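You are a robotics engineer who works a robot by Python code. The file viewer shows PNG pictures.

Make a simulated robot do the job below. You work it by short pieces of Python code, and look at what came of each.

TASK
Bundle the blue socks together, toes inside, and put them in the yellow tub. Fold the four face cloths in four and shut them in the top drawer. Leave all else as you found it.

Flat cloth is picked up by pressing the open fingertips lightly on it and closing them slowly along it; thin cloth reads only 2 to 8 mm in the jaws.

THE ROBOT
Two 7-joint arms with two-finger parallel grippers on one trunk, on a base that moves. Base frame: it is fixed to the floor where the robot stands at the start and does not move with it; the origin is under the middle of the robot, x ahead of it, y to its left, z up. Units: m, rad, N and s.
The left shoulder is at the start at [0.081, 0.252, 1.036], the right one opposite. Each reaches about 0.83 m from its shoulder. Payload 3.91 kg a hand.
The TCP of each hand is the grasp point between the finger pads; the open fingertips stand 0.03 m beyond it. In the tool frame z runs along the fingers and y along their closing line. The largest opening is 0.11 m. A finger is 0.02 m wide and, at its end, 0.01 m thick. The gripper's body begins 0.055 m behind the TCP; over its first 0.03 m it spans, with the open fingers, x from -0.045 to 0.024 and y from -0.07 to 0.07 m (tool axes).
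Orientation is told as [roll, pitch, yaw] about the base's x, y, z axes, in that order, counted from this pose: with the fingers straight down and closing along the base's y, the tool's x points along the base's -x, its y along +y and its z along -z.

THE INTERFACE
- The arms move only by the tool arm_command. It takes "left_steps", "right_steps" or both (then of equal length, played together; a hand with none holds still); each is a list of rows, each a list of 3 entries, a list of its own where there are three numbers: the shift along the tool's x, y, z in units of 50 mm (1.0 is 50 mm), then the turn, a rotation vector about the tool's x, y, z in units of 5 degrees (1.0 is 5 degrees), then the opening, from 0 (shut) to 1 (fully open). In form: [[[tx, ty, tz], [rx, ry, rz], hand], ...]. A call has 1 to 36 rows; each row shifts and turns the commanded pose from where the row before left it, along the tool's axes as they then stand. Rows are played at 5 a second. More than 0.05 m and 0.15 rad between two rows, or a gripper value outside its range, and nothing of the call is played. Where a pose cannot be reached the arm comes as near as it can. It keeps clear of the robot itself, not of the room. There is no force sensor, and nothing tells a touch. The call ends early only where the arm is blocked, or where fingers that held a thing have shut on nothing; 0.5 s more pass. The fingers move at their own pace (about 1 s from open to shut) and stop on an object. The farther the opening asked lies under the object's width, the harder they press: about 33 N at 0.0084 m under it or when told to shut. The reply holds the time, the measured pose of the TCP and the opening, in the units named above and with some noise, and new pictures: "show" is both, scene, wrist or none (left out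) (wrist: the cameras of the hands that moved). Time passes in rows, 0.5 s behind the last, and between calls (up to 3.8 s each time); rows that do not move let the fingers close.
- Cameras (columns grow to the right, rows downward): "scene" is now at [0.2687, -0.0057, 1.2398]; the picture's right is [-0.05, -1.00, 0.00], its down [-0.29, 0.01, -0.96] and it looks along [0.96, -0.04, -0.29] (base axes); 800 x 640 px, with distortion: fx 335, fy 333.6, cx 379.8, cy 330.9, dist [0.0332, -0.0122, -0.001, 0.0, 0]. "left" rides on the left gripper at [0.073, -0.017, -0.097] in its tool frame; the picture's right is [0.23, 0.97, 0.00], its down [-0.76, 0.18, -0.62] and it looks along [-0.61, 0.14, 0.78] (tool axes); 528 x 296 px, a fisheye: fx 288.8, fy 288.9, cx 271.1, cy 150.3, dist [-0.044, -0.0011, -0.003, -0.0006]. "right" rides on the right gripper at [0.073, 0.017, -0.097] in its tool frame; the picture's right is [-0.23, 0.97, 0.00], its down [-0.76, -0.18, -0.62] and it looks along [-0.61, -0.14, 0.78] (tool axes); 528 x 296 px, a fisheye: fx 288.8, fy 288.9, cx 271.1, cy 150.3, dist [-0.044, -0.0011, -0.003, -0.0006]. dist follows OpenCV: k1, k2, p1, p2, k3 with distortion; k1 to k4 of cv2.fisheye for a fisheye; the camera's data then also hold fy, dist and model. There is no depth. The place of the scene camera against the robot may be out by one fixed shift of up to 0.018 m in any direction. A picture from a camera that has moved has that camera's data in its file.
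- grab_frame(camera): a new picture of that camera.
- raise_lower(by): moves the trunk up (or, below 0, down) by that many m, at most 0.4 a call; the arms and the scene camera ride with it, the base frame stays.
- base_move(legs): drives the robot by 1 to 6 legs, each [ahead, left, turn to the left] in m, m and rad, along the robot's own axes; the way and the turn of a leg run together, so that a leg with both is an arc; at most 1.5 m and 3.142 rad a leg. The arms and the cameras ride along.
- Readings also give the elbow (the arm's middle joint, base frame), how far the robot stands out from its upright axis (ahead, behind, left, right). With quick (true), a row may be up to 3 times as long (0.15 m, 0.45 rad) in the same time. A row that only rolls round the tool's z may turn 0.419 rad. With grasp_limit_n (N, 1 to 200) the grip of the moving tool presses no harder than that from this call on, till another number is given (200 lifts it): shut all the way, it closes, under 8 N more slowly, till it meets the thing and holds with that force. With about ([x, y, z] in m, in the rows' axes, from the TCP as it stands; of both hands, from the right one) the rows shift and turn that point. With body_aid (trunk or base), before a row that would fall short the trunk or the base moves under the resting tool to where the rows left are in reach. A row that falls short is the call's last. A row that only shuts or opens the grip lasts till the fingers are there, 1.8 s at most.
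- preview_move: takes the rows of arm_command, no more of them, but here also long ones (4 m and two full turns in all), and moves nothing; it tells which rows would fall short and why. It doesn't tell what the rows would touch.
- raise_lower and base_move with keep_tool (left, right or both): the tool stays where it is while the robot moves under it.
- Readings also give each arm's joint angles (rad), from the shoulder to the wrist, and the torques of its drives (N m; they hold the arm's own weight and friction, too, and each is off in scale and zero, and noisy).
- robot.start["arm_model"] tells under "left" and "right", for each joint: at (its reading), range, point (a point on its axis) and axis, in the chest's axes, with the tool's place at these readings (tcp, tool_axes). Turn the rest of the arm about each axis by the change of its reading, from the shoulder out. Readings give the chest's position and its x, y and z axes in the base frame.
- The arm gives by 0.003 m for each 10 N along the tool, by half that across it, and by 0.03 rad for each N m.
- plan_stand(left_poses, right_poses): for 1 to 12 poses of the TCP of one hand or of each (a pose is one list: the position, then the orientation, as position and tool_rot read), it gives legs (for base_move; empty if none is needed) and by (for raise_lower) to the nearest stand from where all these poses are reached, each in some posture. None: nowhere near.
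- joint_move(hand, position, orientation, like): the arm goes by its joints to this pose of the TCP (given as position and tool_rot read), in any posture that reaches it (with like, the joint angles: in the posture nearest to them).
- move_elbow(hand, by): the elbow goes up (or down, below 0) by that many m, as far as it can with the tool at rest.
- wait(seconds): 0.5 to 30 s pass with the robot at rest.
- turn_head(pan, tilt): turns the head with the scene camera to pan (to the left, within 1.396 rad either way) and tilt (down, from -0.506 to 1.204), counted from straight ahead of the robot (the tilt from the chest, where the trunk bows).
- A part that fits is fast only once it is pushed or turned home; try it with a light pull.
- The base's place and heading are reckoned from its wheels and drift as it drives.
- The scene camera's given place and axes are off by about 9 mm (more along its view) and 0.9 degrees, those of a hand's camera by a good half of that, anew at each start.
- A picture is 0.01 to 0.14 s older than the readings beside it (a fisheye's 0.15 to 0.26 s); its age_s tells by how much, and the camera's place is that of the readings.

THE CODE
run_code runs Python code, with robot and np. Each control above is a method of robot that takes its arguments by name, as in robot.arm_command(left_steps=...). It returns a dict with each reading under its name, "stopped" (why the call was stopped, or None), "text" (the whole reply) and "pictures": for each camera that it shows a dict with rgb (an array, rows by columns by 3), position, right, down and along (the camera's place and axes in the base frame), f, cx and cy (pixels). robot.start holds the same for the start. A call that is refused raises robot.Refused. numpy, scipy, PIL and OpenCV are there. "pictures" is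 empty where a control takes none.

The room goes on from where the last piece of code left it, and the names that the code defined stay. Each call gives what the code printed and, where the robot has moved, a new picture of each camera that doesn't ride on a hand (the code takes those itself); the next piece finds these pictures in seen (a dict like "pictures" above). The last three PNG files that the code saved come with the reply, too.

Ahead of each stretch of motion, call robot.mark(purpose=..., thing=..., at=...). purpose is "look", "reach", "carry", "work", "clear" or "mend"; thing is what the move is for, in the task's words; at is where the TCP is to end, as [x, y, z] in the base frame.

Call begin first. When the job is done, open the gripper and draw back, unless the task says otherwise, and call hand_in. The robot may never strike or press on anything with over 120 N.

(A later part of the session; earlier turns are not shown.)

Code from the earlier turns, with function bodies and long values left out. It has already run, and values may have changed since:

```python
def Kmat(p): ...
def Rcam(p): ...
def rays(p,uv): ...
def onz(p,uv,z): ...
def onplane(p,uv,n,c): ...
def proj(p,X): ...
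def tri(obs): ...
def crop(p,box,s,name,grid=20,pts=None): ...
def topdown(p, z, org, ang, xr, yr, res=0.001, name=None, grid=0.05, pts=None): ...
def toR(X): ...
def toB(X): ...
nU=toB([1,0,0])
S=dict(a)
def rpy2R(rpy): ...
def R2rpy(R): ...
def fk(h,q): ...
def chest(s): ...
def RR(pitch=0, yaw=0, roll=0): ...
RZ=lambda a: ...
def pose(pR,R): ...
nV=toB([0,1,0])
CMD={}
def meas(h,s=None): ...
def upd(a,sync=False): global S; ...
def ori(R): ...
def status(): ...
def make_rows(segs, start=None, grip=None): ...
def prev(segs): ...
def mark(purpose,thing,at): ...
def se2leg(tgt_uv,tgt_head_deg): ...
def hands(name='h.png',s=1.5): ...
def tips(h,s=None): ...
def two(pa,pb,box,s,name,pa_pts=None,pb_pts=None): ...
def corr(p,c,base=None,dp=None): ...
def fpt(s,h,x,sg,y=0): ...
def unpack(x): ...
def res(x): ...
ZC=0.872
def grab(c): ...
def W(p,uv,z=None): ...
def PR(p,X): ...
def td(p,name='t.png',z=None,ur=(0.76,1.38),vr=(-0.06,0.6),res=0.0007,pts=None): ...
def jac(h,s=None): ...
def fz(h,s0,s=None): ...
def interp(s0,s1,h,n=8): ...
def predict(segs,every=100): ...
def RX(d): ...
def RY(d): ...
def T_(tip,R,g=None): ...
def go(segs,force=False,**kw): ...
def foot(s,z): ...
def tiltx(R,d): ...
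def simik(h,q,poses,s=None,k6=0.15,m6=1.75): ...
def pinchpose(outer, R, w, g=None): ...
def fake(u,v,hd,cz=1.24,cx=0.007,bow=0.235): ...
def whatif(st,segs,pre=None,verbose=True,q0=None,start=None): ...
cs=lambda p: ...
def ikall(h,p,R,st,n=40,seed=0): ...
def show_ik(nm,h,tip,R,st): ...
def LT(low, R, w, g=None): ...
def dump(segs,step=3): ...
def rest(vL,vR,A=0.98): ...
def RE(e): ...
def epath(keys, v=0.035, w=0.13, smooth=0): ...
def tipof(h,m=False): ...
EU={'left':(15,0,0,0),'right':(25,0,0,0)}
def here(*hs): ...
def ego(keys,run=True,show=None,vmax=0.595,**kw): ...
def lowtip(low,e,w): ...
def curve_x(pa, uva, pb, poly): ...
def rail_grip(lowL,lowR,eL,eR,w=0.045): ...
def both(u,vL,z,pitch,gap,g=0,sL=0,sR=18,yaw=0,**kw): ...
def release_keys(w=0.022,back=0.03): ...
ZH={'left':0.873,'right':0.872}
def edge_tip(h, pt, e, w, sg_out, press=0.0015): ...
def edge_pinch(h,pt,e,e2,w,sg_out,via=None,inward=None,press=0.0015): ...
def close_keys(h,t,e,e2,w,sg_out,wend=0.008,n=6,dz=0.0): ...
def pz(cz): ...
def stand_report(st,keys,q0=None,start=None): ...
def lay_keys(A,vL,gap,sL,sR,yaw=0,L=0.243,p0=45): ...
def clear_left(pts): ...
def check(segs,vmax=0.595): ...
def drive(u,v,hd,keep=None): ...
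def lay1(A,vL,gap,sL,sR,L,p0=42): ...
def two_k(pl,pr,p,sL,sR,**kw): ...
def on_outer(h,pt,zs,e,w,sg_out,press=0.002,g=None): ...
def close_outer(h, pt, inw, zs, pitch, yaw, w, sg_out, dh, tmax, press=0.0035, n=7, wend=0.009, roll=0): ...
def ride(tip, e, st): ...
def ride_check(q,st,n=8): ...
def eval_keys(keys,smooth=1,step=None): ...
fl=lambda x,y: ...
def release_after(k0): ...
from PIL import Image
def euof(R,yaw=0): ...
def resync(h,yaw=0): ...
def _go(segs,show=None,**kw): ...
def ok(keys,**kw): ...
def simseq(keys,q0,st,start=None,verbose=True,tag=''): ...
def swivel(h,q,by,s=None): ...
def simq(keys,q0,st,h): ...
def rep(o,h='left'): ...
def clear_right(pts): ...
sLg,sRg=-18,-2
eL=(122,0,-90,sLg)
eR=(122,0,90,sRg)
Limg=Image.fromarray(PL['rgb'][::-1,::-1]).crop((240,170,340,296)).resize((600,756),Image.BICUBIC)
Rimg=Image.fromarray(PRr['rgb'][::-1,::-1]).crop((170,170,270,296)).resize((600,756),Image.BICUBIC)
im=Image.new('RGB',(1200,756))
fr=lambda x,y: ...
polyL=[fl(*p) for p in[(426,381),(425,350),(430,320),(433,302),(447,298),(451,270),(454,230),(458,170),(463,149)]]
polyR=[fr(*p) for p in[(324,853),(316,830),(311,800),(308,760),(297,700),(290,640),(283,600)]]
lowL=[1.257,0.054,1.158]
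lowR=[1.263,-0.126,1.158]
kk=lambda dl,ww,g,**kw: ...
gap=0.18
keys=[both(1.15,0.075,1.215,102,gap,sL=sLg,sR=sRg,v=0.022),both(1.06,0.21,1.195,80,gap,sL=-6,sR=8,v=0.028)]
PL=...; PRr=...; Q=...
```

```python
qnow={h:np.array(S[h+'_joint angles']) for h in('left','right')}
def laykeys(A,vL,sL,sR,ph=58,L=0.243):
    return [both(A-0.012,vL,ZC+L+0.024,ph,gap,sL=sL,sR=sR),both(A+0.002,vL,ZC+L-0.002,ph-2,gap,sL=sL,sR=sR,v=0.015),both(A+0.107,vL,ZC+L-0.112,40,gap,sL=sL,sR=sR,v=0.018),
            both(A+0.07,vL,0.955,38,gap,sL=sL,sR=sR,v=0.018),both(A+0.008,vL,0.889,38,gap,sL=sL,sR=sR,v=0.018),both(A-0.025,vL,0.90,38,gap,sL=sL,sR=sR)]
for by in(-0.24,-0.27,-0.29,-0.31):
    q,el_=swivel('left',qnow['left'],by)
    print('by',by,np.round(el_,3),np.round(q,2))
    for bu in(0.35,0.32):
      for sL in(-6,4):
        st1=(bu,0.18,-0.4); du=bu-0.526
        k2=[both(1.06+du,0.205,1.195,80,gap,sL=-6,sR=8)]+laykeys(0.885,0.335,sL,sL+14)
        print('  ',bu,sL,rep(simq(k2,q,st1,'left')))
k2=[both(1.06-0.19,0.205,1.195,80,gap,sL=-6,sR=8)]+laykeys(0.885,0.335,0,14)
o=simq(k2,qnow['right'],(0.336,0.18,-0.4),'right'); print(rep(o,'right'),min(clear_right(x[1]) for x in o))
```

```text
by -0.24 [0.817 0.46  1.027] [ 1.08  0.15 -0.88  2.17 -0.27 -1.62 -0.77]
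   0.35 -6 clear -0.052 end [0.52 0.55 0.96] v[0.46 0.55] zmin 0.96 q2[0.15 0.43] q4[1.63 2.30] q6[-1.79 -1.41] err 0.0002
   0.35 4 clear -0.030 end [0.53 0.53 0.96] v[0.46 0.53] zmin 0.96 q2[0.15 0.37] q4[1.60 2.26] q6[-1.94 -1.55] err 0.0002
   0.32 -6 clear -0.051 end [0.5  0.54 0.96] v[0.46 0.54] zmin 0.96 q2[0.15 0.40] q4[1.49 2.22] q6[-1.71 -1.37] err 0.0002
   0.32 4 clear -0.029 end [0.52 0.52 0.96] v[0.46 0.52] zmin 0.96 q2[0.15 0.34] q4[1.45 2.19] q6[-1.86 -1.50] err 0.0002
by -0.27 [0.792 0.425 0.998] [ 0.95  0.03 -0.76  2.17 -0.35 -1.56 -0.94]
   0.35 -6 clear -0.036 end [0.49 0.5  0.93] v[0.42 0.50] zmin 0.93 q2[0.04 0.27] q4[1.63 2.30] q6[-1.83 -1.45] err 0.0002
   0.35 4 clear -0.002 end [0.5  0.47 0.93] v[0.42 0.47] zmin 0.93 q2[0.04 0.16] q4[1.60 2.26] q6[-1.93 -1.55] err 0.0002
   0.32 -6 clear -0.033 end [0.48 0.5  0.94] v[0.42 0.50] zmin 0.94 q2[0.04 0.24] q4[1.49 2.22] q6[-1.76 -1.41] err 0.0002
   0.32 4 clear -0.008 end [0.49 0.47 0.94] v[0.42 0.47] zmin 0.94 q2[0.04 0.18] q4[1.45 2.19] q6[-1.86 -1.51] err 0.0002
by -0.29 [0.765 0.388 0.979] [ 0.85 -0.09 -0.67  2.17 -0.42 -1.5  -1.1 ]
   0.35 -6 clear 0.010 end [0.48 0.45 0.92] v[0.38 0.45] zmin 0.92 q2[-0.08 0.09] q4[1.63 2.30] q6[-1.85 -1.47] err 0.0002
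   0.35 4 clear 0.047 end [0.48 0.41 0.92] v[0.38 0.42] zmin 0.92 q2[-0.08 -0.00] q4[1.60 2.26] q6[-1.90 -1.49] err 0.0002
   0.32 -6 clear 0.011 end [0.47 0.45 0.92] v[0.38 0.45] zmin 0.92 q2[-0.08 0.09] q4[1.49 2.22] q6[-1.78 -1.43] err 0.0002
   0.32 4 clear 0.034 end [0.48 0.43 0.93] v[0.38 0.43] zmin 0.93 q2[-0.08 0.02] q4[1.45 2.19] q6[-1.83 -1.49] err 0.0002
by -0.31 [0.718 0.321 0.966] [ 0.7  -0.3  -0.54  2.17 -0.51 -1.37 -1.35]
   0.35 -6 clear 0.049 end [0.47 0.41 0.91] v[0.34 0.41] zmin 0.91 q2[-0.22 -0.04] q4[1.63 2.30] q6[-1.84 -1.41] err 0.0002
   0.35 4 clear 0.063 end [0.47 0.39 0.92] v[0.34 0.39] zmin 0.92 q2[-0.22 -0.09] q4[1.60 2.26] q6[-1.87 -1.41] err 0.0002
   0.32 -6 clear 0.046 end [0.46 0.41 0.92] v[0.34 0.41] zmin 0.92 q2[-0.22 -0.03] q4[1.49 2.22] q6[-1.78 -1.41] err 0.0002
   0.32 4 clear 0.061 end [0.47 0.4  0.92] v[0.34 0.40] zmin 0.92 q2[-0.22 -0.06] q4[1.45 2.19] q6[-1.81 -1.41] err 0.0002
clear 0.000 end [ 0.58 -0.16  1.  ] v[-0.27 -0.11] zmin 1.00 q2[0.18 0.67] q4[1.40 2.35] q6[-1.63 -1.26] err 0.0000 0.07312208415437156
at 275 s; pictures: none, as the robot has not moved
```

```python
mark('carry','white face cloth',[0.84,0.21,1.2])
a=upd(robot.move_elbow(hand='left',by=-0.292)); print(a['text'][:200]); status()
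el_=toR(S['left_elbow'])
if el_[1]<0.44:
    st1=(0.335,0.18,-0.4); print(ride_check(S['left_joint angles'],st1))
    a=drive(*st1); print(a['stopped']); status()
Q=grab('scene'); hands()
```

```text
t: 277.9
left_position: [1.0444, -0.14, 1.2004]
left_tool_rot: [1.398, -0.017, -2.005]
left_gripper_width: 0.0027
left_joint angles: [0.855, -0.08, -0.674, 2.166, -0.422, -1.501, -1.086]
left_joint to
t 277.9 base [0.5261 0.1848] head -0.4 chest [0.5353 0.1848 1.2394] bow 0.24 out [0.54, 0.28, 0.31, 0.52] trunk [-0.488, 0.027]
left [1.0317 0.2142 1.2004] fing [ 0.98 -0.1  -0.17] close [0.17 0.   0.98] w 0.0027 elb [0.7663 0.3892 0.9789] q [ 0.86 -0.08 -0.67  2.17 -0.42 -1.5  -1.09] cmd-meas [-0.0011 -0.0011 -0.0002]
right [1.0308 0.026  1.2003] fing [ 0.97  0.14 -0.17] close [-0.18  0.   -0.98] w 0.005 elb [ 0.7781 -0.2598  1.0799] q [ 1.13  0.68 -0.83  2.36  0.1  -1.42 -0.56] cmd-meas [-0.0001 -0.0002 -0.0001]
([0.075, 0.062, 0.052, 0.047, 0.046, 0.049, 0.055, 0.061, 0.067], array([0.5738, 0.383 , 0.9802]))
None
t 280.2 base [0.3383 0.1806] head -0.5 chest [0.3459 0.1811 1.2394] bow 0.24 out [0.54, 0.28, 0.31, 0.52] trunk [-0.488, 0.027]
left [0.8421 0.2113 1.1999] fing [ 0.98 -0.1  -0.17] close [0.17 0.   0.98] w 0.0027 elb [0.5764 0.3869 0.9789] q [ 0.86 -0.08 -0.67  2.17 -0.42 -1.5  -1.08] cmd-meas [0. 0. 0.]
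right [0.8417 0.0235 1.1999] fing [ 0.97  0.14 -0.17] close [-0.17 -0.   -0.98] w 0.005 elb [ 0.5896 -0.2635  1.08  ] q [ 1.13  0.68 -0.83  2.36  0.1  -1.42 -0.56] cmd-meas [0. 0. 0.]
at 281 s; pictures: scene, h.png
```

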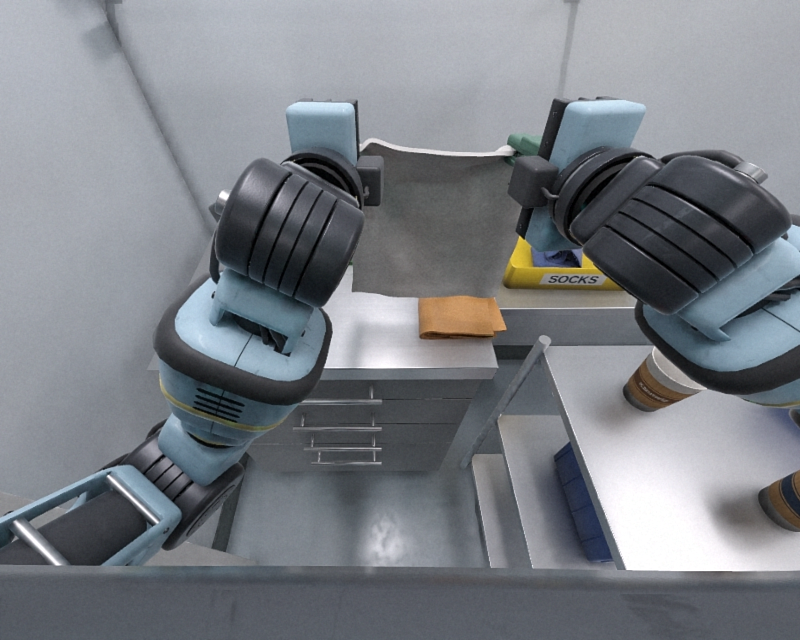

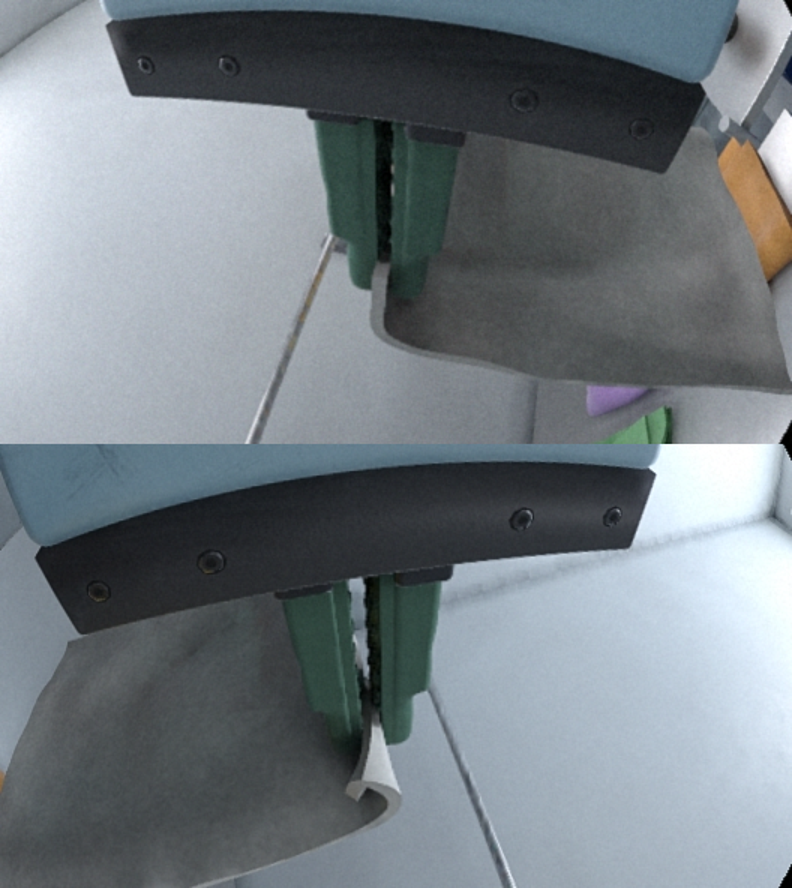

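```python
PL,PRr=hands()
crop(Q,(330,260,530,350),5,'c.png')
print('BL',toR(tri([(PL,fl(788,391)),(Q,(353,292))])[0]),tri([(PL,fl(788,391)),(Q,(353,292))])[1])
print('BR',toR(tri([(PL,fl(703,129)),(Q,(499,297))])[0]),tri([(PL,fl(703,129)),(Q,(499,297))])[1])
print('BL(right cam)',toR(tri([(PRr,fr(68,643)),(Q,(353,292))])[0]),tri([(PRr,fr(68,643)),(Q,(353,292))])[1])
print(tipof('left'),tipof('right'),EU)
for h in('left','right'): EU[h]=euof(CMD[h][1],0)
def check(segs,vmax=0.595,mR=0.004):
    rows,traj=make_rows(segs)
    for h in traj:
        o=simik(h,S[h+'_joint angles'],traj[h][1:]); E=np.array([x[1][3] for x in o]); err=max(x[2] for x in o)
        cl=min(clear_left(x[1]) for x in o) if h=='left' else 1
        cr=min(clear_right(x[1]) for x in o) if h=='right' else 1
        # elbow against the counter's front edge and top
        ce=min(np.hypot(max(0.786-e[0],0),max(e[2]-0.885,0))-0.078 for e in E)
        if cl<0.627-vmax-0.008 or cr<mR or ce<0.01 or E[:,2].min()<ZEL or err>0.004: print('CHECK',h,'clear %.3f/%.3f/%.3f elbow vmax %.3f zmin %.3f err %.4f'%(cl,cr,ce,E[:,1].max(),E[:,2].min(),err)); return False
    return True
ZEL=0.89
lk=laykeys(0.885,0.335,0,12)
sg=eval_keys(lk,smooth=0); print(check(sg,0.6)); prev(sg)
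```

```text
BL [0.8647 0.2233 0.9682] [0.0072, 0.0072]
BR [ 0.8596 -0.0162  0.9626] [0.005, 0.005]
BL(right cam) [0.8951 0.2219 0.948 ] [0.0023, 0.0023]
[0.8715 0.2084 1.1947] [0.871  0.0278 1.1947] {'left': (80, np.float64(-0.11459155902616475), -90, -6), 'right': (80, np.float64(-0.11459155902616475), 90, 8)}
clear [60, 56, 51, 47, 48, 48, 48, 49, 49, 49, 49, 50, 50, 51, 51, 51, 51, 50, 50, 49, 48, 48, 44, 37, 31, 24]
left 26 rows; elbow end [0.4773 0.4375 0.9195] vmax 0.437 zmin 0.920 wrist [0.7245 0.3351 1.0733] q [ 0.49  0.04 -0.34  1.97 -0.1  -1.57 -1.24] err 0.0002
right 26 rows; elbow end [ 0.5825 -0.1528  0.9951] vmax -0.109 zmin 0.995 wrist [0.7275 0.1092 1.0696] q [ 0.93  0.32 -1.02  1.83  0.3  -1.39 -0.54] err 0.0001
True
26 rows: every row is in reach
at 285 s; pictures: scene, h.png, c.png
```

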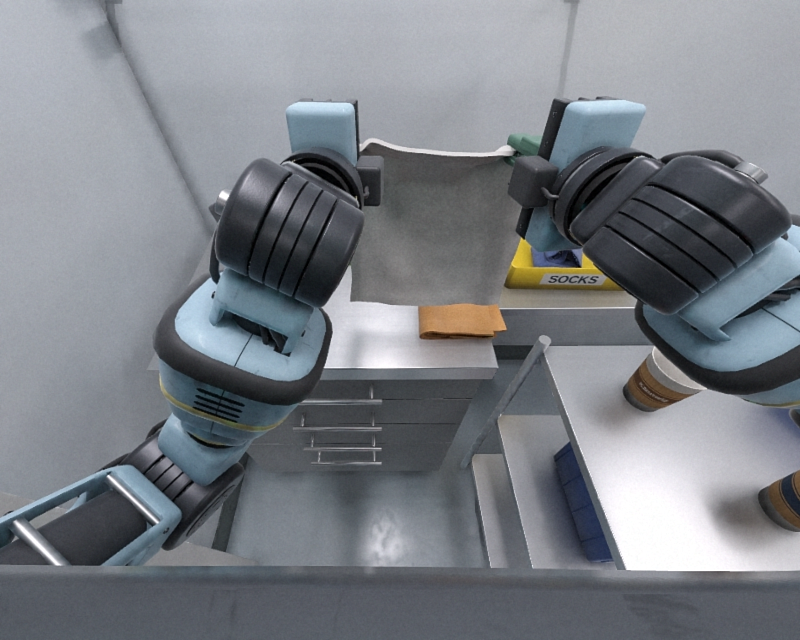

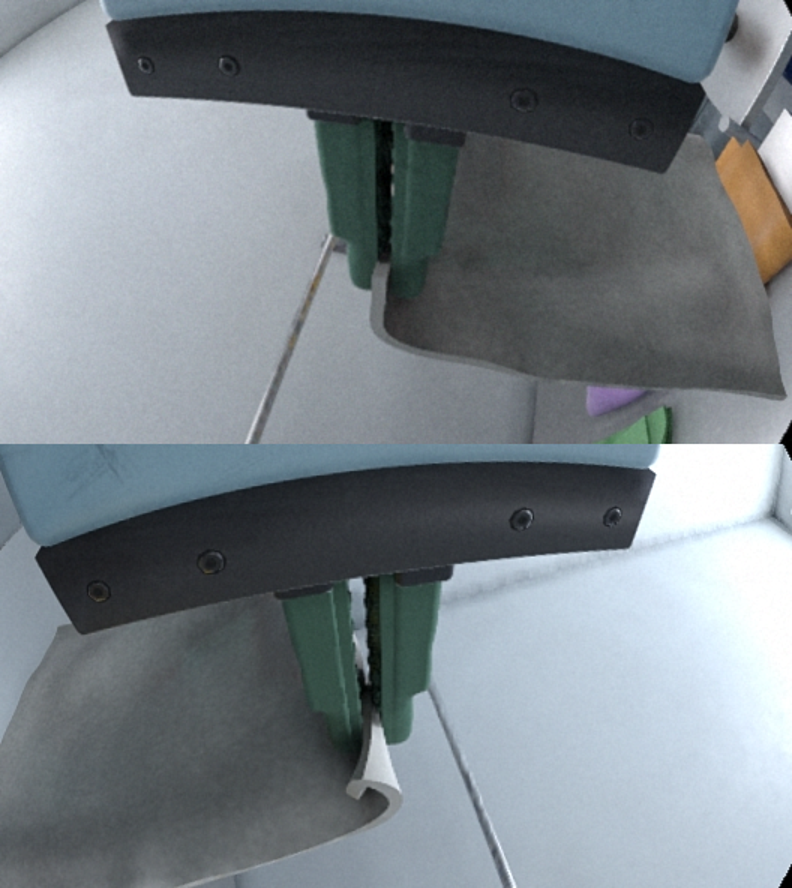

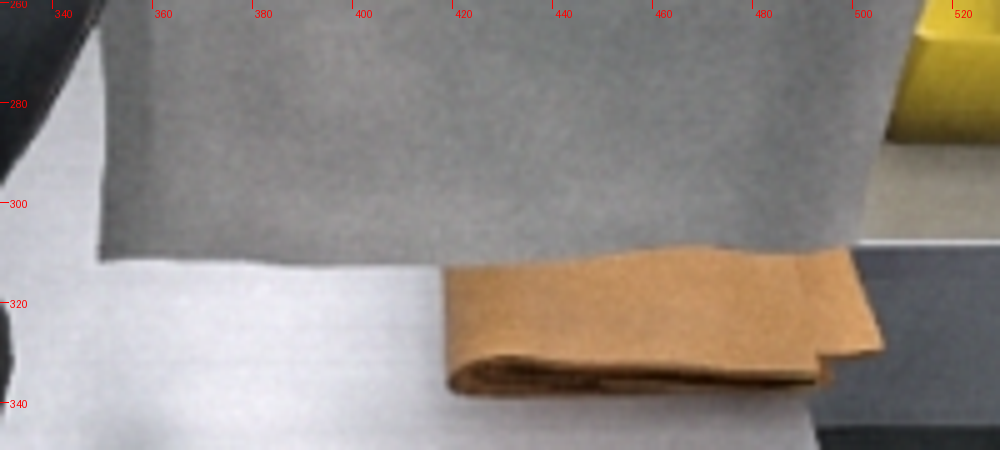

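```python
A=0.885; vL=0.338; sL,sR=0,12
def bw(u,z,p,dzR=-0.011,duR=0,dv=0,**kw):
    return dict(left=([u,vL+dv,z],(p,0,-90,sL),0),right=([u+duR,vL+dv-gap,z+dzR],(p,0,90,sR),0),**kw)
keys=[dict(bw(A-0.012,1.18,66),v=0.022),bw(A-0.012,ZC+0.243+0.022,58,v=0.012)]
keys[0]['left']=([A-0.012,vL-0.02,1.18],(66,0,-90,-1),0); keys[0]['right']=([A-0.012,vL-0.02-gap,1.171],(66,0,90,11),0)
if ok(keys,smooth=1):
    mark('carry','white face cloth',[A-0.03,vL,1.15])
    ego(keys,smooth=1,vmax=0.6); status()
```

```text
11 rows: every row is in reach
t 287.7 base [0.338  0.1806] head -0.5 chest [0.3452 0.1812 1.2395] bow 0.24 out [0.54, 0.28, 0.32, 0.39] trunk [-0.488, 0.027]
left [0.8469 0.3379 1.1529] fing [ 0.85 -0.   -0.53] close [ 0.53 -0.    0.85] w 0.0027 elb [0.5825 0.4357 0.9799] q [ 0.86  0.04 -0.36  2.24 -0.1  -1.85 -1.25] cmd-meas [ 0.0007  0.0001 -0.    ]
right [0.8478 0.1519 1.1417] fing [ 0.83  0.21 -0.52] close [-0.53 -0.   -0.85] w 0.005 elb [ 0.6449 -0.14    1.0691] q [ 1.22  0.28 -0.94  2.09  0.26 -1.66 -0.56] cmd-meas [ 0.0003 -0.0002 -0.0001]
at 288 s; pictures: scene
```

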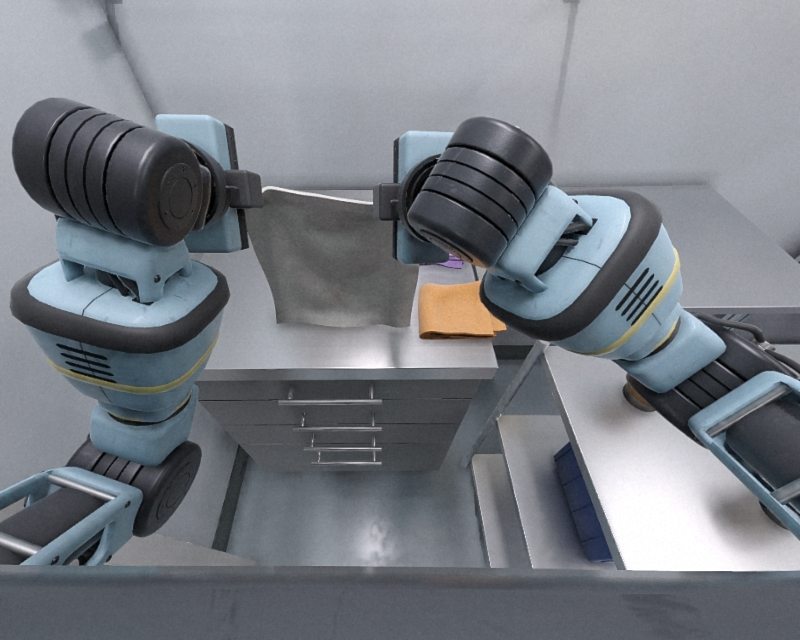

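```python
PL,PRr=hands(); Q=grab('scene'); Image.fromarray(Q['rgb']).save('s.png'); crop(Q,(250,260,450,360),5,'c.png')
```

```text
at 289 s; pictures: h.png, s.png, c.png
```

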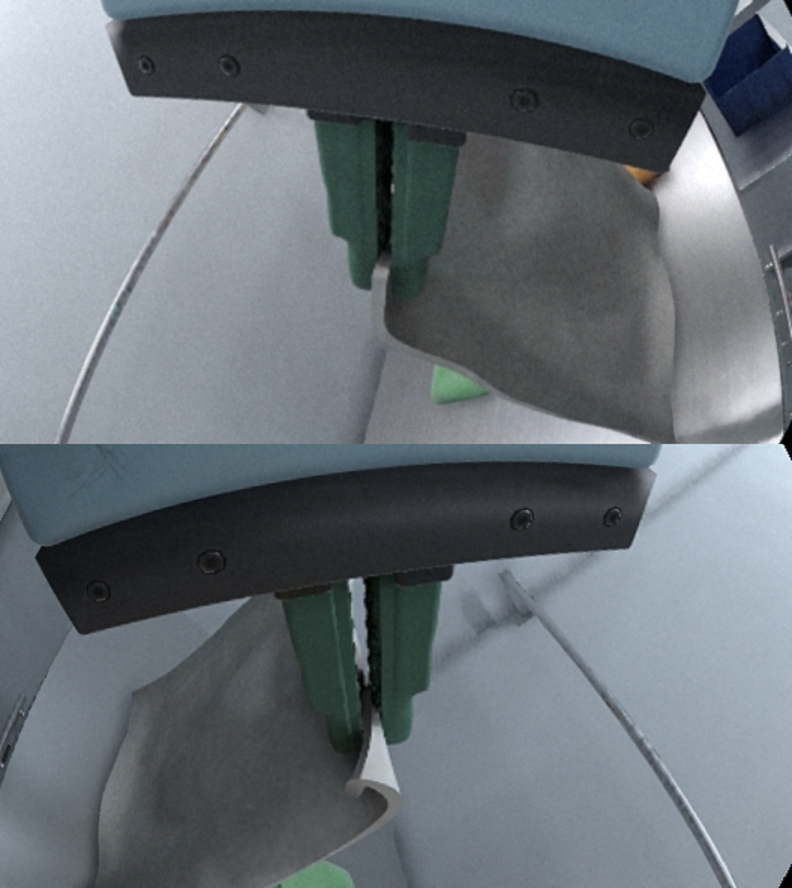

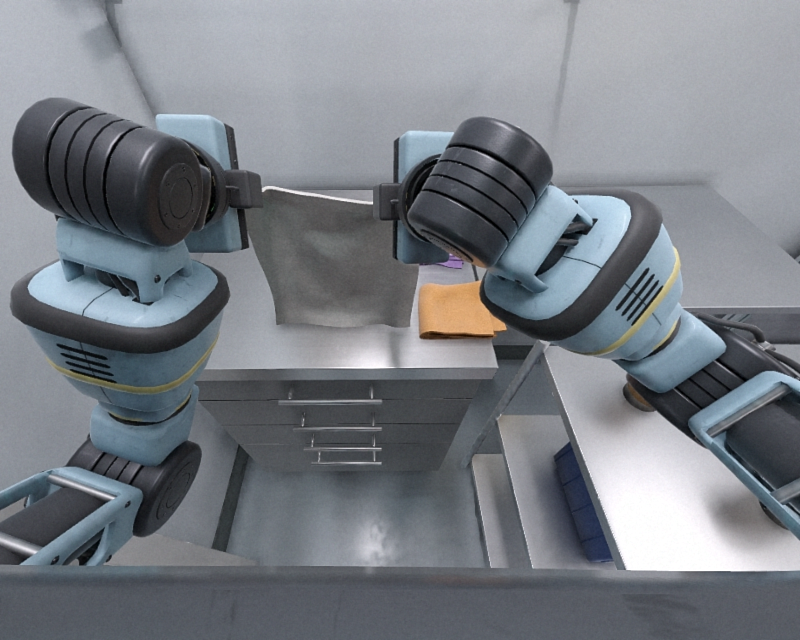

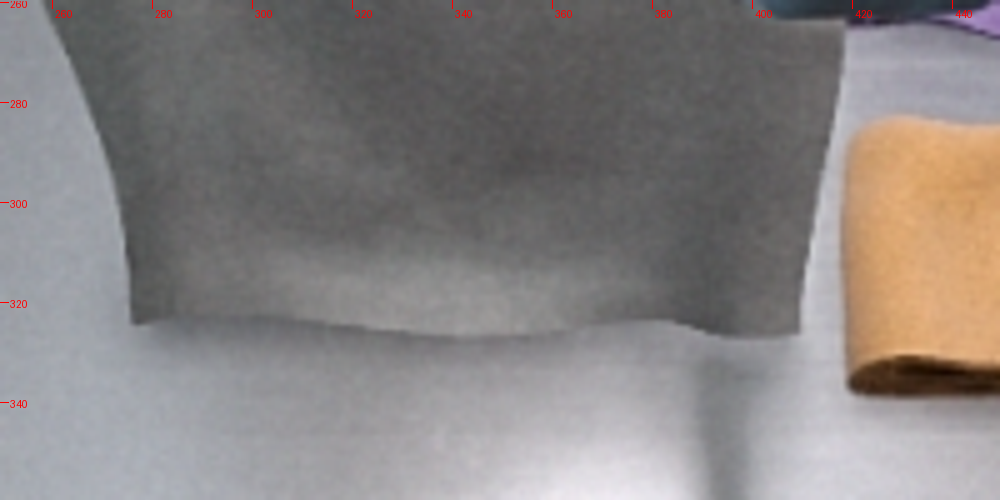

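```python
r=tri([(PRr,fr(133,692)),(Q,(276,324.5))]); print('BL',toR(r[0]),r[1])
polyL=[fl(*p) for p in[(677,440),(673,390),(675,340),(672,290),(660,240),(659,210),(652,192),(630,172)]]
for uv in[(280,324),(300,323),(320,324.5),(340,326.5),(360,325.5),(380,323.5),(395,326.5)]: print(uv,curve_x(Q,uv,PL,polyL), W(Q,[uv],ZC)[0])
print(W(Q,[(409,326)],ZC),W(Q,[(409,326)],0.885))
```

```text
BL [0.8762 0.3678 0.883 ] [0.0034, 0.0034]
(280, 324) (array([0.8715, 0.3575, 0.8853]), 0.2) [0.8823 0.3626 0.872 ]
(300, 323) (array([0.8757, 0.3221, 0.8831]), 0.2) [0.8848 0.3255 0.872 ]
(320, 324.5) (array([0.8733, 0.2852, 0.8817]), 0.1) [0.8812 0.2875 0.872 ]
(340, 326.5) (array([0.8736, 0.249 , 0.8756]), 0.1) [0.8764 0.2496 0.872 ]
(360, 325.5) (array([0.8731, 0.2116, 0.8792]), 0.3) [0.8789 0.2122 0.872 ]
(380, 323.5) (array([0.8686, 0.1746, 0.8907]), 0.1) [0.8838 0.1747 0.872 ]
(395, 326.5) (array([0.868 , 0.1472, 0.8827]), 0.1) [0.8765 0.1466 0.872 ]
[[0.8778 0.1203 0.872 ]] [[0.8674 0.1217 0.885 ]]
at 289 s; pictures: none, as the robot has not moved
```

```python
keys=[bw(0.882,1.118,56,v=0.012),bw(0.985,1.006,40,dzR=-0.009,duR=-0.002,v=0.016)]
if ok(keys):
    mark('work','white face cloth',[0.966,vL,1.03])
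    ego(keys,vmax=0.6); status()
PL,PRr=hands(); Q=grab('scene'); crop(Q,(250,240,450,360),5,'c.png'); td(Q,ur=(0.80,1.10),vr=(0.05,0.42),res=0.0004)
```

```text
12 rows: every row is in reach
t 291.5 base [0.3381 0.1805] head -0.5 chest [0.3454 0.181  1.2395] bow 0.24 out [0.65, 0.28, 0.31, 0.37] trunk [-0.488, 0.027]
left [0.9652 0.3381 1.0294] fing [ 0.64 -0.   -0.76] close [0.76 0.   0.64] w 0.0027 elb [0.6034 0.4272 1.    ] q [ 0.94  0.01 -0.29  1.6   0.02 -1.6  -1.28] cmd-meas [ 0.0005 -0.0001 -0.0004]
right [0.963  0.1525 1.0195] fing [ 0.63  0.21 -0.75] close [-0.77 -0.   -0.64] w 0.005 elb [ 0.6509 -0.1084  1.0669] q [ 1.22  0.18 -0.91  1.45  0.48 -1.34 -0.74] cmd-meas [ 0.0011 -0.0007 -0.    ]
at 292 s; pictures: scene, h.png, c.png, t.png
```

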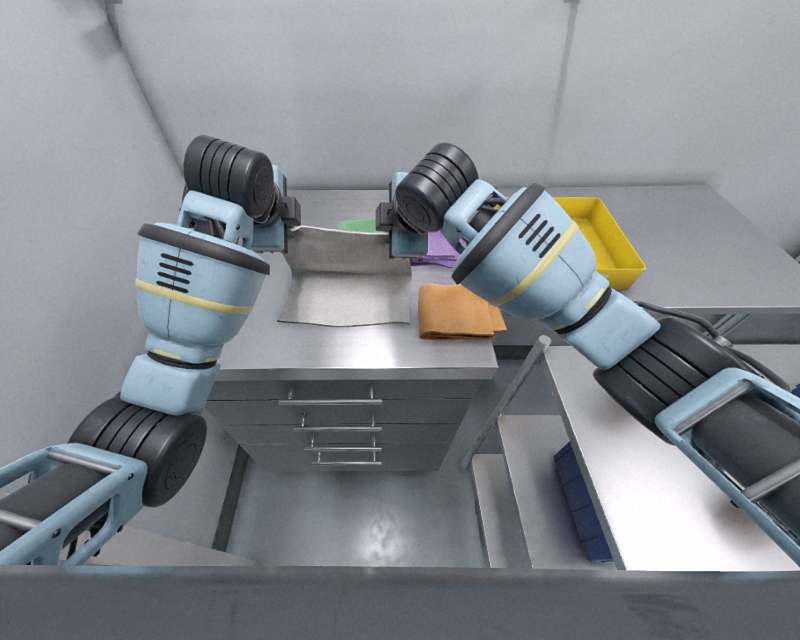

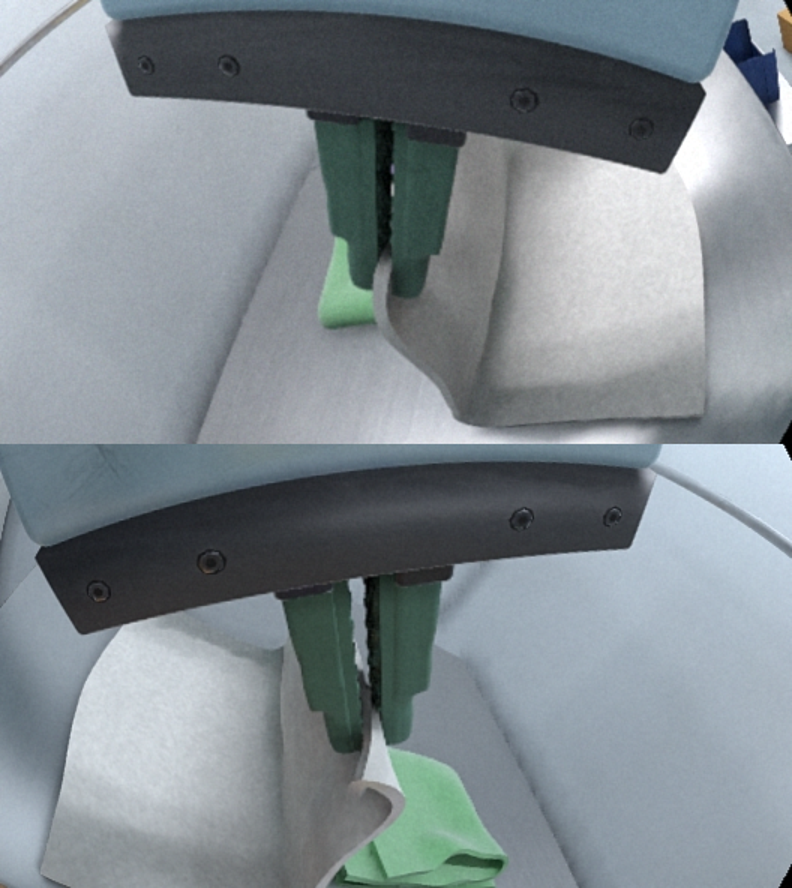

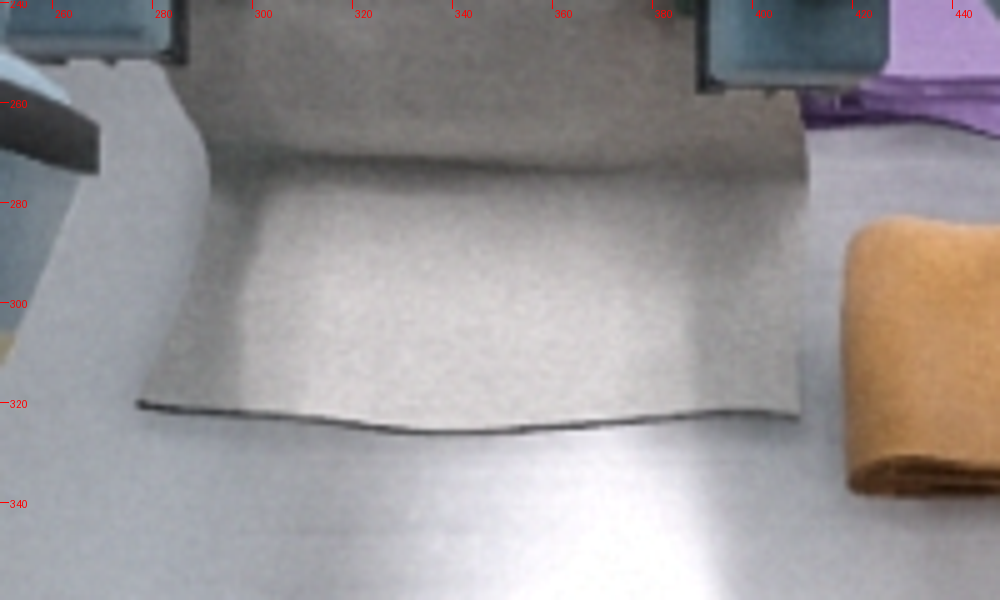

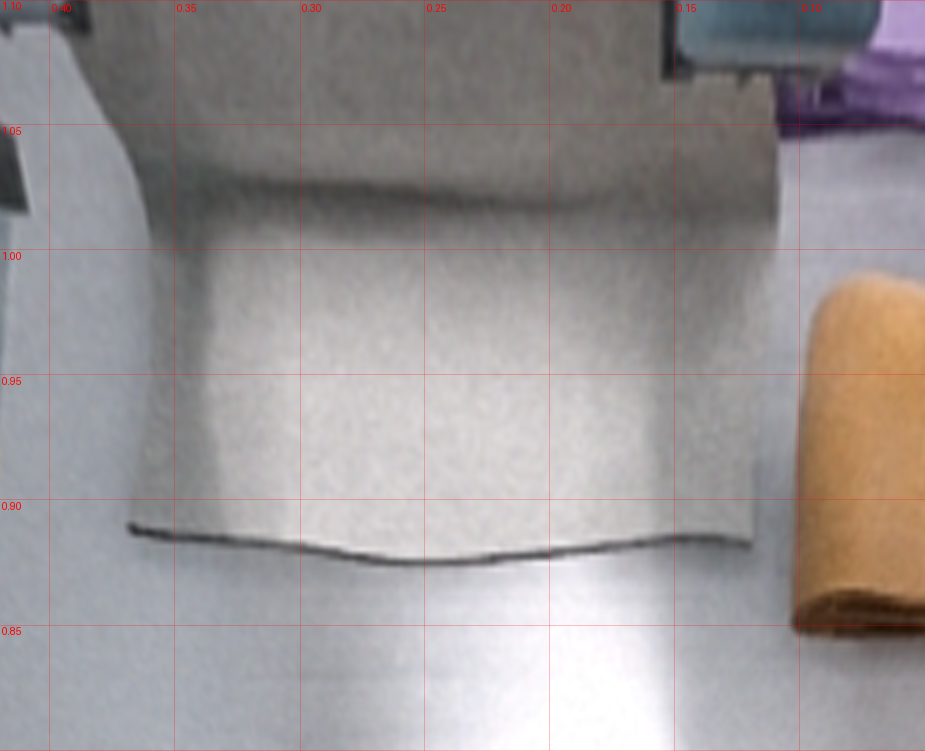

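```python
def two(pl,pr,p,**kw): return dict(left=(pl,(p,0,-90,2),0),right=(pr,(p,0,90,12),0),**kw)
kf=[two([0.945,0.337,0.958],[0.95,0.151,0.953],38,v=0.016),two([0.912,0.336,0.918],[0.92,0.147,0.917],38,v=0.014),two([0.892,0.336,0.889],[0.901,0.145,0.889],38,v=0.01)]
rk=release_after(kf[-1])
pt=np.array([0.95,0.371]); w=0.036
for pit in(15,22):
    ck=close_outer('left',pt,[0,-1],ZH['left'],pit,0,w,1,0.008,22); t0,e0,g0=ck[0]['left']; tl,el,_=ck[-1]['left']
    ap=[dict(left=([0.885,0.34,0.95],(30,0,-60,0),g0)),dict(left=(t0+[0,-0.005,0.05],e0,g0)),dict(left=(t0+[0,0,0.012],e0,g0),v=0.015)]
    arc=[dict(left=(tl+[0,-0.018,0.04],el,0),v=0.015),dict(left=([0.95,0.278,0.955],(pit,0,0,-12),0),v=0.02),dict(left=([0.95,0.228,0.96],(pit,0,0,0),0),v=0.02),dict(left=([0.95,0.178,0.94],(pit,0,0,12),0),v=0.02),dict(left=([0.95,0.14,0.903],(pit,0,0,20),0),v=0.015)]
    sg=eval_keys(kf+rk[1:]+ap+ck+arc,smooth=0)
print(ok(kf+rk[1:]))
```

```text
clear [47, 47, 47, 46, 45, 44, 44, 40, 36, 31, 28, 24, 25, 27, 28, 25, 23, 20, 34, 48, 59, 63, 66, 69, 70, 70, 70, 69, 68, 67, 66, 65, 64, 63, 62, 62, 62, 62, 61, 60, 61, 61, 60, 60, 60, 60, 61, 62, 62, 64, 65, 66, 68, 69, 71, 71, 72, 74, 74, 74, 75, 76]
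left 62 rows; elbow end [0.6561 0.284  1.1625] vmax 0.444 zmin 0.926 wrist [0.8789 0.0778 1.1069] q [ 1.56 -0.37 -1.57  0.46  0.97 -1.51  0.94] err 0.0216
right 62 rows; elbow end [ 0.5848 -0.1622  1.0012] vmax -0.113 zmin 1.001 wrist [0.7471 0.0894 1.0761] q [ 0.94  0.35 -0.98  1.8   0.35 -1.36 -0.6 ] err 0.0002
clear [47, 47, 47, 46, 45, 44, 44, 40, 36, 31, 28, 24, 25, 27, 28, 25, 23, 20, 34, 48, 59, 63, 66, 69, 70, 71, 70, 70, 69, 68, 68, 67, 65, 64, 64, 63, 63, 62, 62, 61, 61, 61, 61, 61, 61, 61, 62, 63, 63, 65, 66, 67, 68, 70, 71, 72, 73, 74, 74, 74, 74, 75]
left 62 rows; elbow end [0.658  0.2923 1.154 ] vmax 0.444 zmin 0.926 wrist [0.866  0.0717 1.0964] q [ 1.54 -0.34 -1.57  0.55  0.85 -1.48  1.05] err 0.0094
right 62 rows; elbow end [ 0.5848 -0.1622  1.0012] vmax -0.113 zmin 1.001 wrist [0.7471 0.0894 1.0761] q [ 0.94  0.35 -0.98  1.8   0.35 -1.36 -0.6 ] err 0.0002
18 rows: every row is in reach
True
at 292 s; pictures: scene
```

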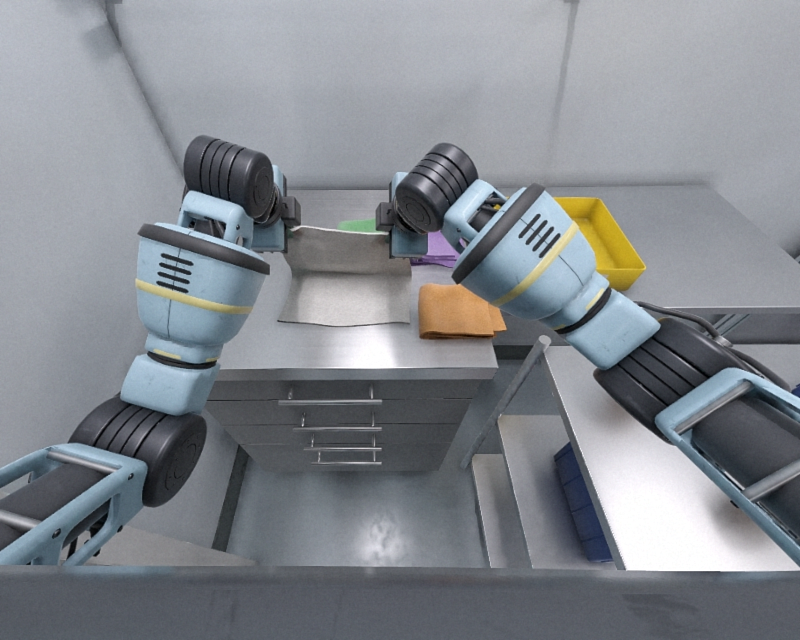

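```python
mark('work','white face cloth',[0.874,0.336,0.913])
ego(kf,smooth=1,vmax=0.612); status()
PL,PRr=hands(); Q=grab('scene'); crop(Q,(250,240,450,360),5,'c.png')
```

```text
t 295.0 base [0.3381 0.1805] head -0.5 chest [0.3453 0.181  1.2395] bow 0.24 out [0.57, 0.28, 0.32, 0.4] trunk [-0.488, 0.027]
left [0.8729 0.3346 0.9133] fing [ 0.62  0.03 -0.78] close [0.78 0.   0.62] w 0.0027 elb [0.5015 0.4434 0.929 ] q [ 0.57  0.06 -0.37  1.83 -0.1  -1.51 -1.19] cmd-meas [ 0.0006  0.0004 -0.0007]
right [0.8816 0.1391 0.9123] fing [ 0.6   0.21 -0.77] close [-0.79  0.   -0.62] w 0.005 elb [ 0.5909 -0.1462  1.001 ] q [ 0.96  0.3  -0.99  1.68  0.34 -1.29 -0.62] cmd-meas [ 0.0014 -0.0003 -0.0002]
at 295 s; pictures: scene, h.png, c.png
```

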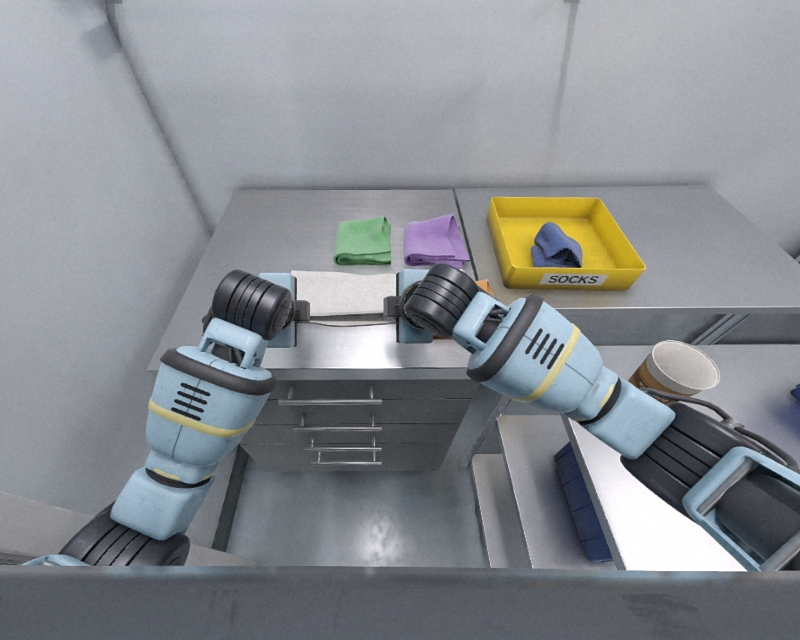

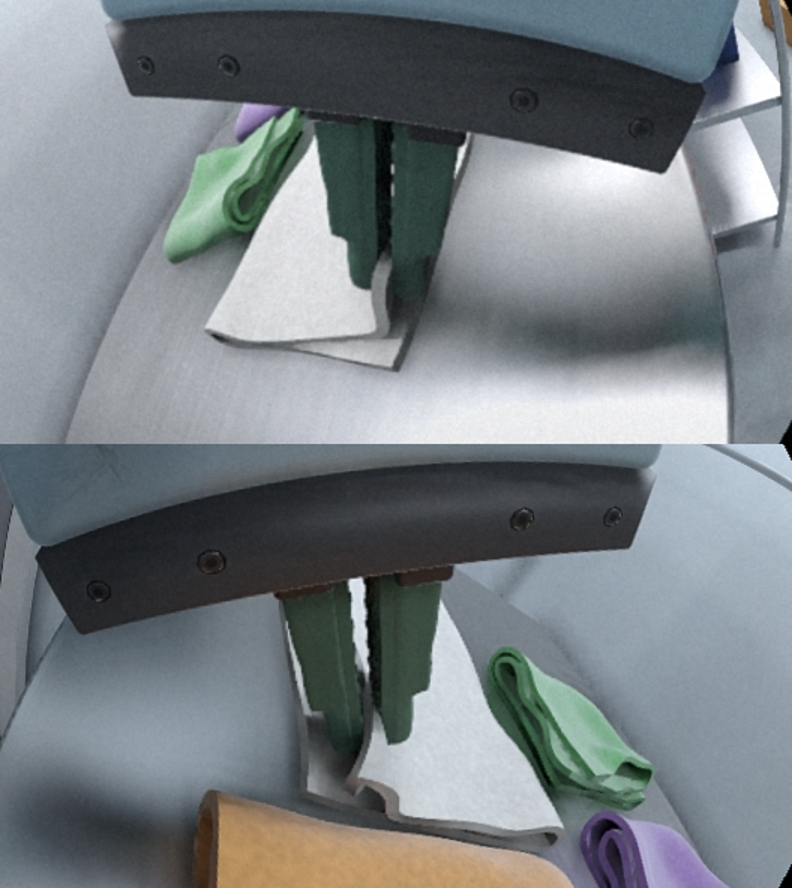

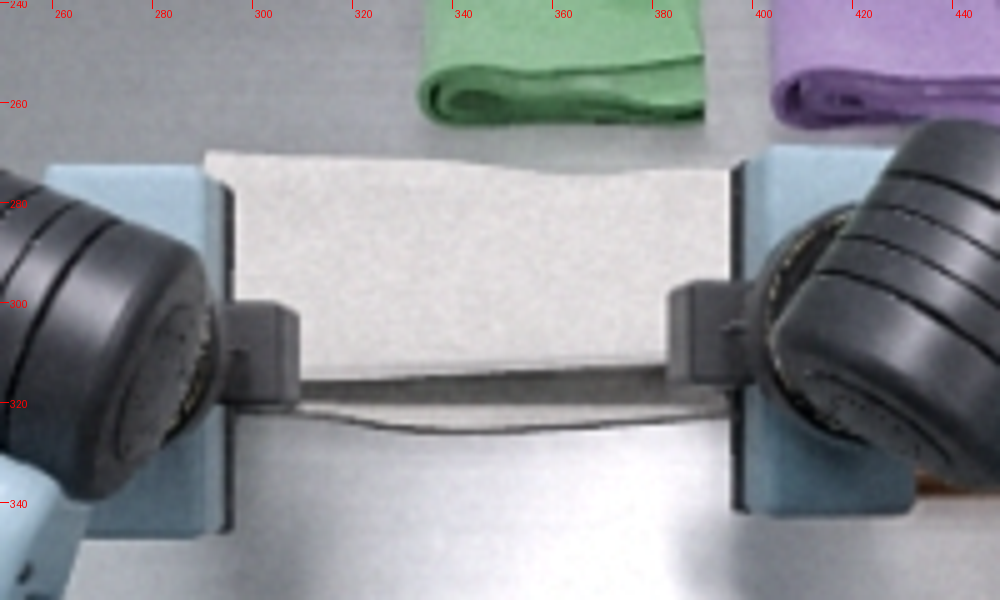

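```python
crop(Q,(190,355,510,480),4,'c.png')
print('bar ends',toR(onplane(Q,[(279,402),(382,402)],nU,0.775)))
print('front',toR(onplane(Q,[(473,398),(478,381),(462,423),(330,398),(330,423),(330,381)],nU,0.815)))
def only(keys,h): return [{kk:vv for kk,vv in k.items() if kk!=('right' if h=='left' else 'left')} for k in keys if h in k]
def pickplace(h,nu,nv,p,du,v0,zf,pp=None):
    pp=p if pp is None else pp
    ck=close_outer(h,[nu,nv+0.004],[0,-1],ZH[h],p,0,0.05,1,0.02,26,wend=0.018); t0,e0,g0=ck[0][h]; tl,el,_=ck[-1][h]
    K=lambda t,e,**kw: dict({h:(t,e,0)},**kw)
    return [K(t0+[0,0.01,0.07],e0),ck[0],ck[-1],K(tl+[0,-0.04,0.15],(p,0,0,-15)),K([du,v0+0.015,1.03],(pp,0,0,-15)),K([du,v0+0.015,zf+0.125],(pp,0,0,-15)),K([du,v0+0.11,zf+0.02],(pp,0,0,-20)),K([du,v0+0.12,0.95],(pp,0,0,-15))]
def fold2(pit,lean):
    ck=close_outer('left',[0.95,0.371],[0,-1],ZH['left'],pit,0,0.036,1,0.008,22); t0,e0,g0=ck[0]['left']; tl,el,_=ck[-1]['left']
    return [dict(left=(t0+[0,-0.005,0.05],e0,g0)),ck[0],ck[-1],dict(left=(tl+[0,-0.018,0.04],el,0)),dict(left=([0.95,0.228,0.96],(pit,0,0,0),0)),dict(left=([0.95,0.14,0.903],(pit,0,0,lean),0)),dict(left=([0.95,0.13,0.96],(pit,0,0,0),0))]
rk=release_keys()
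q=simq([here('left')]+only(rk,'left')+[dict(left=([0.90,0.33,0.96],(28,0,-45,-4),0.3))],S['left_joint angles'],(0.338,0.1805,-0.5),'left')[-1][0]
for st in[(0.338,0.18,-0.5),(0.35,0.18,-8),(0.36,0.18,-14)]:
    print(st)
    p_=np.array(st[:2])+RZ(np.radians(st[2]+0.5))[:2,:2]@(np.array([0.90,0.33])-[0.338,0.1805])
    cur=dict(left=([*p_,0.96],(28,st[2],-45,-4),0.3)); qq=q
    for name,ks in[('fold',fold2(22,18)),('white',pickplace('left',0.95,0.245,20,0.71,0.22,0.70)),('green',pickplace('left',1.115,0.277,30,0.71,0.22,0.725,22)),('purple',pickplace('left',1.11,0.12,32,0.71,0.07,0.725,22))]:
        o=simq([cur]+ks,qq,st,'left'); print('  ',name,rep(o)); qq=o[-1][0]; cur=ks[-1]
```

```text
bar ends [[0.775  0.3702 0.7633]
 [0.775  0.1707 0.7631]]
front [[ 0.815  -0.0256  0.7013]
 [ 0.815  -0.0194  0.7754]
 [ 0.815  -0.028   0.5651]
 [ 0.815   0.2828  0.6999]
 [ 0.815   0.2989  0.5633]
 [ 0.815   0.2741  0.7744]]
(0.338, 0.18, -0.5)
   fold clear 0.061 end [0.69 0.38 1.16] v[0.29 0.39] zmin 0.97 q2[-0.34 -0.05] q4[0.52 1.80] q6[-1.83 -1.43] err 0.0004
   white clear -0.078 end [0.55 0.69 1.14] v[0.38 0.69] zmin 1.04 q2[-0.05 1.00] q4[1.02 2.41] q6[-1.68 -0.76] err 0.0001
   green clear -0.078 end [0.59 0.68 1.26] v[0.36 0.69] zmin 1.12 q2[-0.11 1.00] q4[0.25 2.43] q6[-1.30 -0.66] err 0.0362
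   purple clear -0.063 end [0.68 0.53 1.25] v[0.28 0.68] zmin 1.10 q2[-0.38 0.94] q4[0.24 2.43] q6[-1.30 -0.64] err 0.0653
(0.35, 0.18, -8)
   fold clear 0.064 end [0.65 0.3  1.03] v[0.27 0.36] zmin 0.96 q2[-0.34 -0.14] q4[0.96 1.80] q6[-1.86 -1.71] err 0.0001
   white clear -0.078 end [0.57 0.7  1.13] v[0.31 0.70] zmin 0.96 q2[-0.20 1.15] q4[1.29 2.51] q6[-1.94 -0.78] err 0.0123
   green clear -0.078 end [0.58 0.7  1.14] v[0.41 0.70] zmin 1.05 q2[0.18 1.16] q4[0.47 2.51] q6[-1.74 -0.80] err 0.0178
   purple clear -0.071 end [0.73 0.52 1.25] v[0.27 0.70] zmin 1.10 q2[-0.25 1.15] q4[0.21 2.51] q6[-1.37 -0.68] err 0.0242
(0.36, 0.18, -14)
   fold clear 0.063 end [0.65 0.28 1.01] v[0.25 0.34] zmin 0.95 q2[-0.32 -0.14] q4[1.19 1.85] q6[-1.92 -1.76] err 0.0001
   white clear -0.071 end [0.6  0.69 1.14] v[0.28 0.70] zmin 0.94 q2[-0.22 1.26] q4[1.47 2.51] q6[-1.94 -0.77] err 0.0452
   green clear -0.071 end [0.6  0.69 1.13] v[0.44 0.70] zmin 1.04 q2[0.40 1.26] q4[0.90 2.51] q6[-1.84 -0.82] err 0.0504
   purple clear -0.066 end [0.74 0.53 1.12] v[0.29 0.69] zmin 1.03 q2[-0.06 1.23] q4[0.54 2.51] q6[-1.93 -0.76] err 0.0504
at 295 s; pictures: c.png
```

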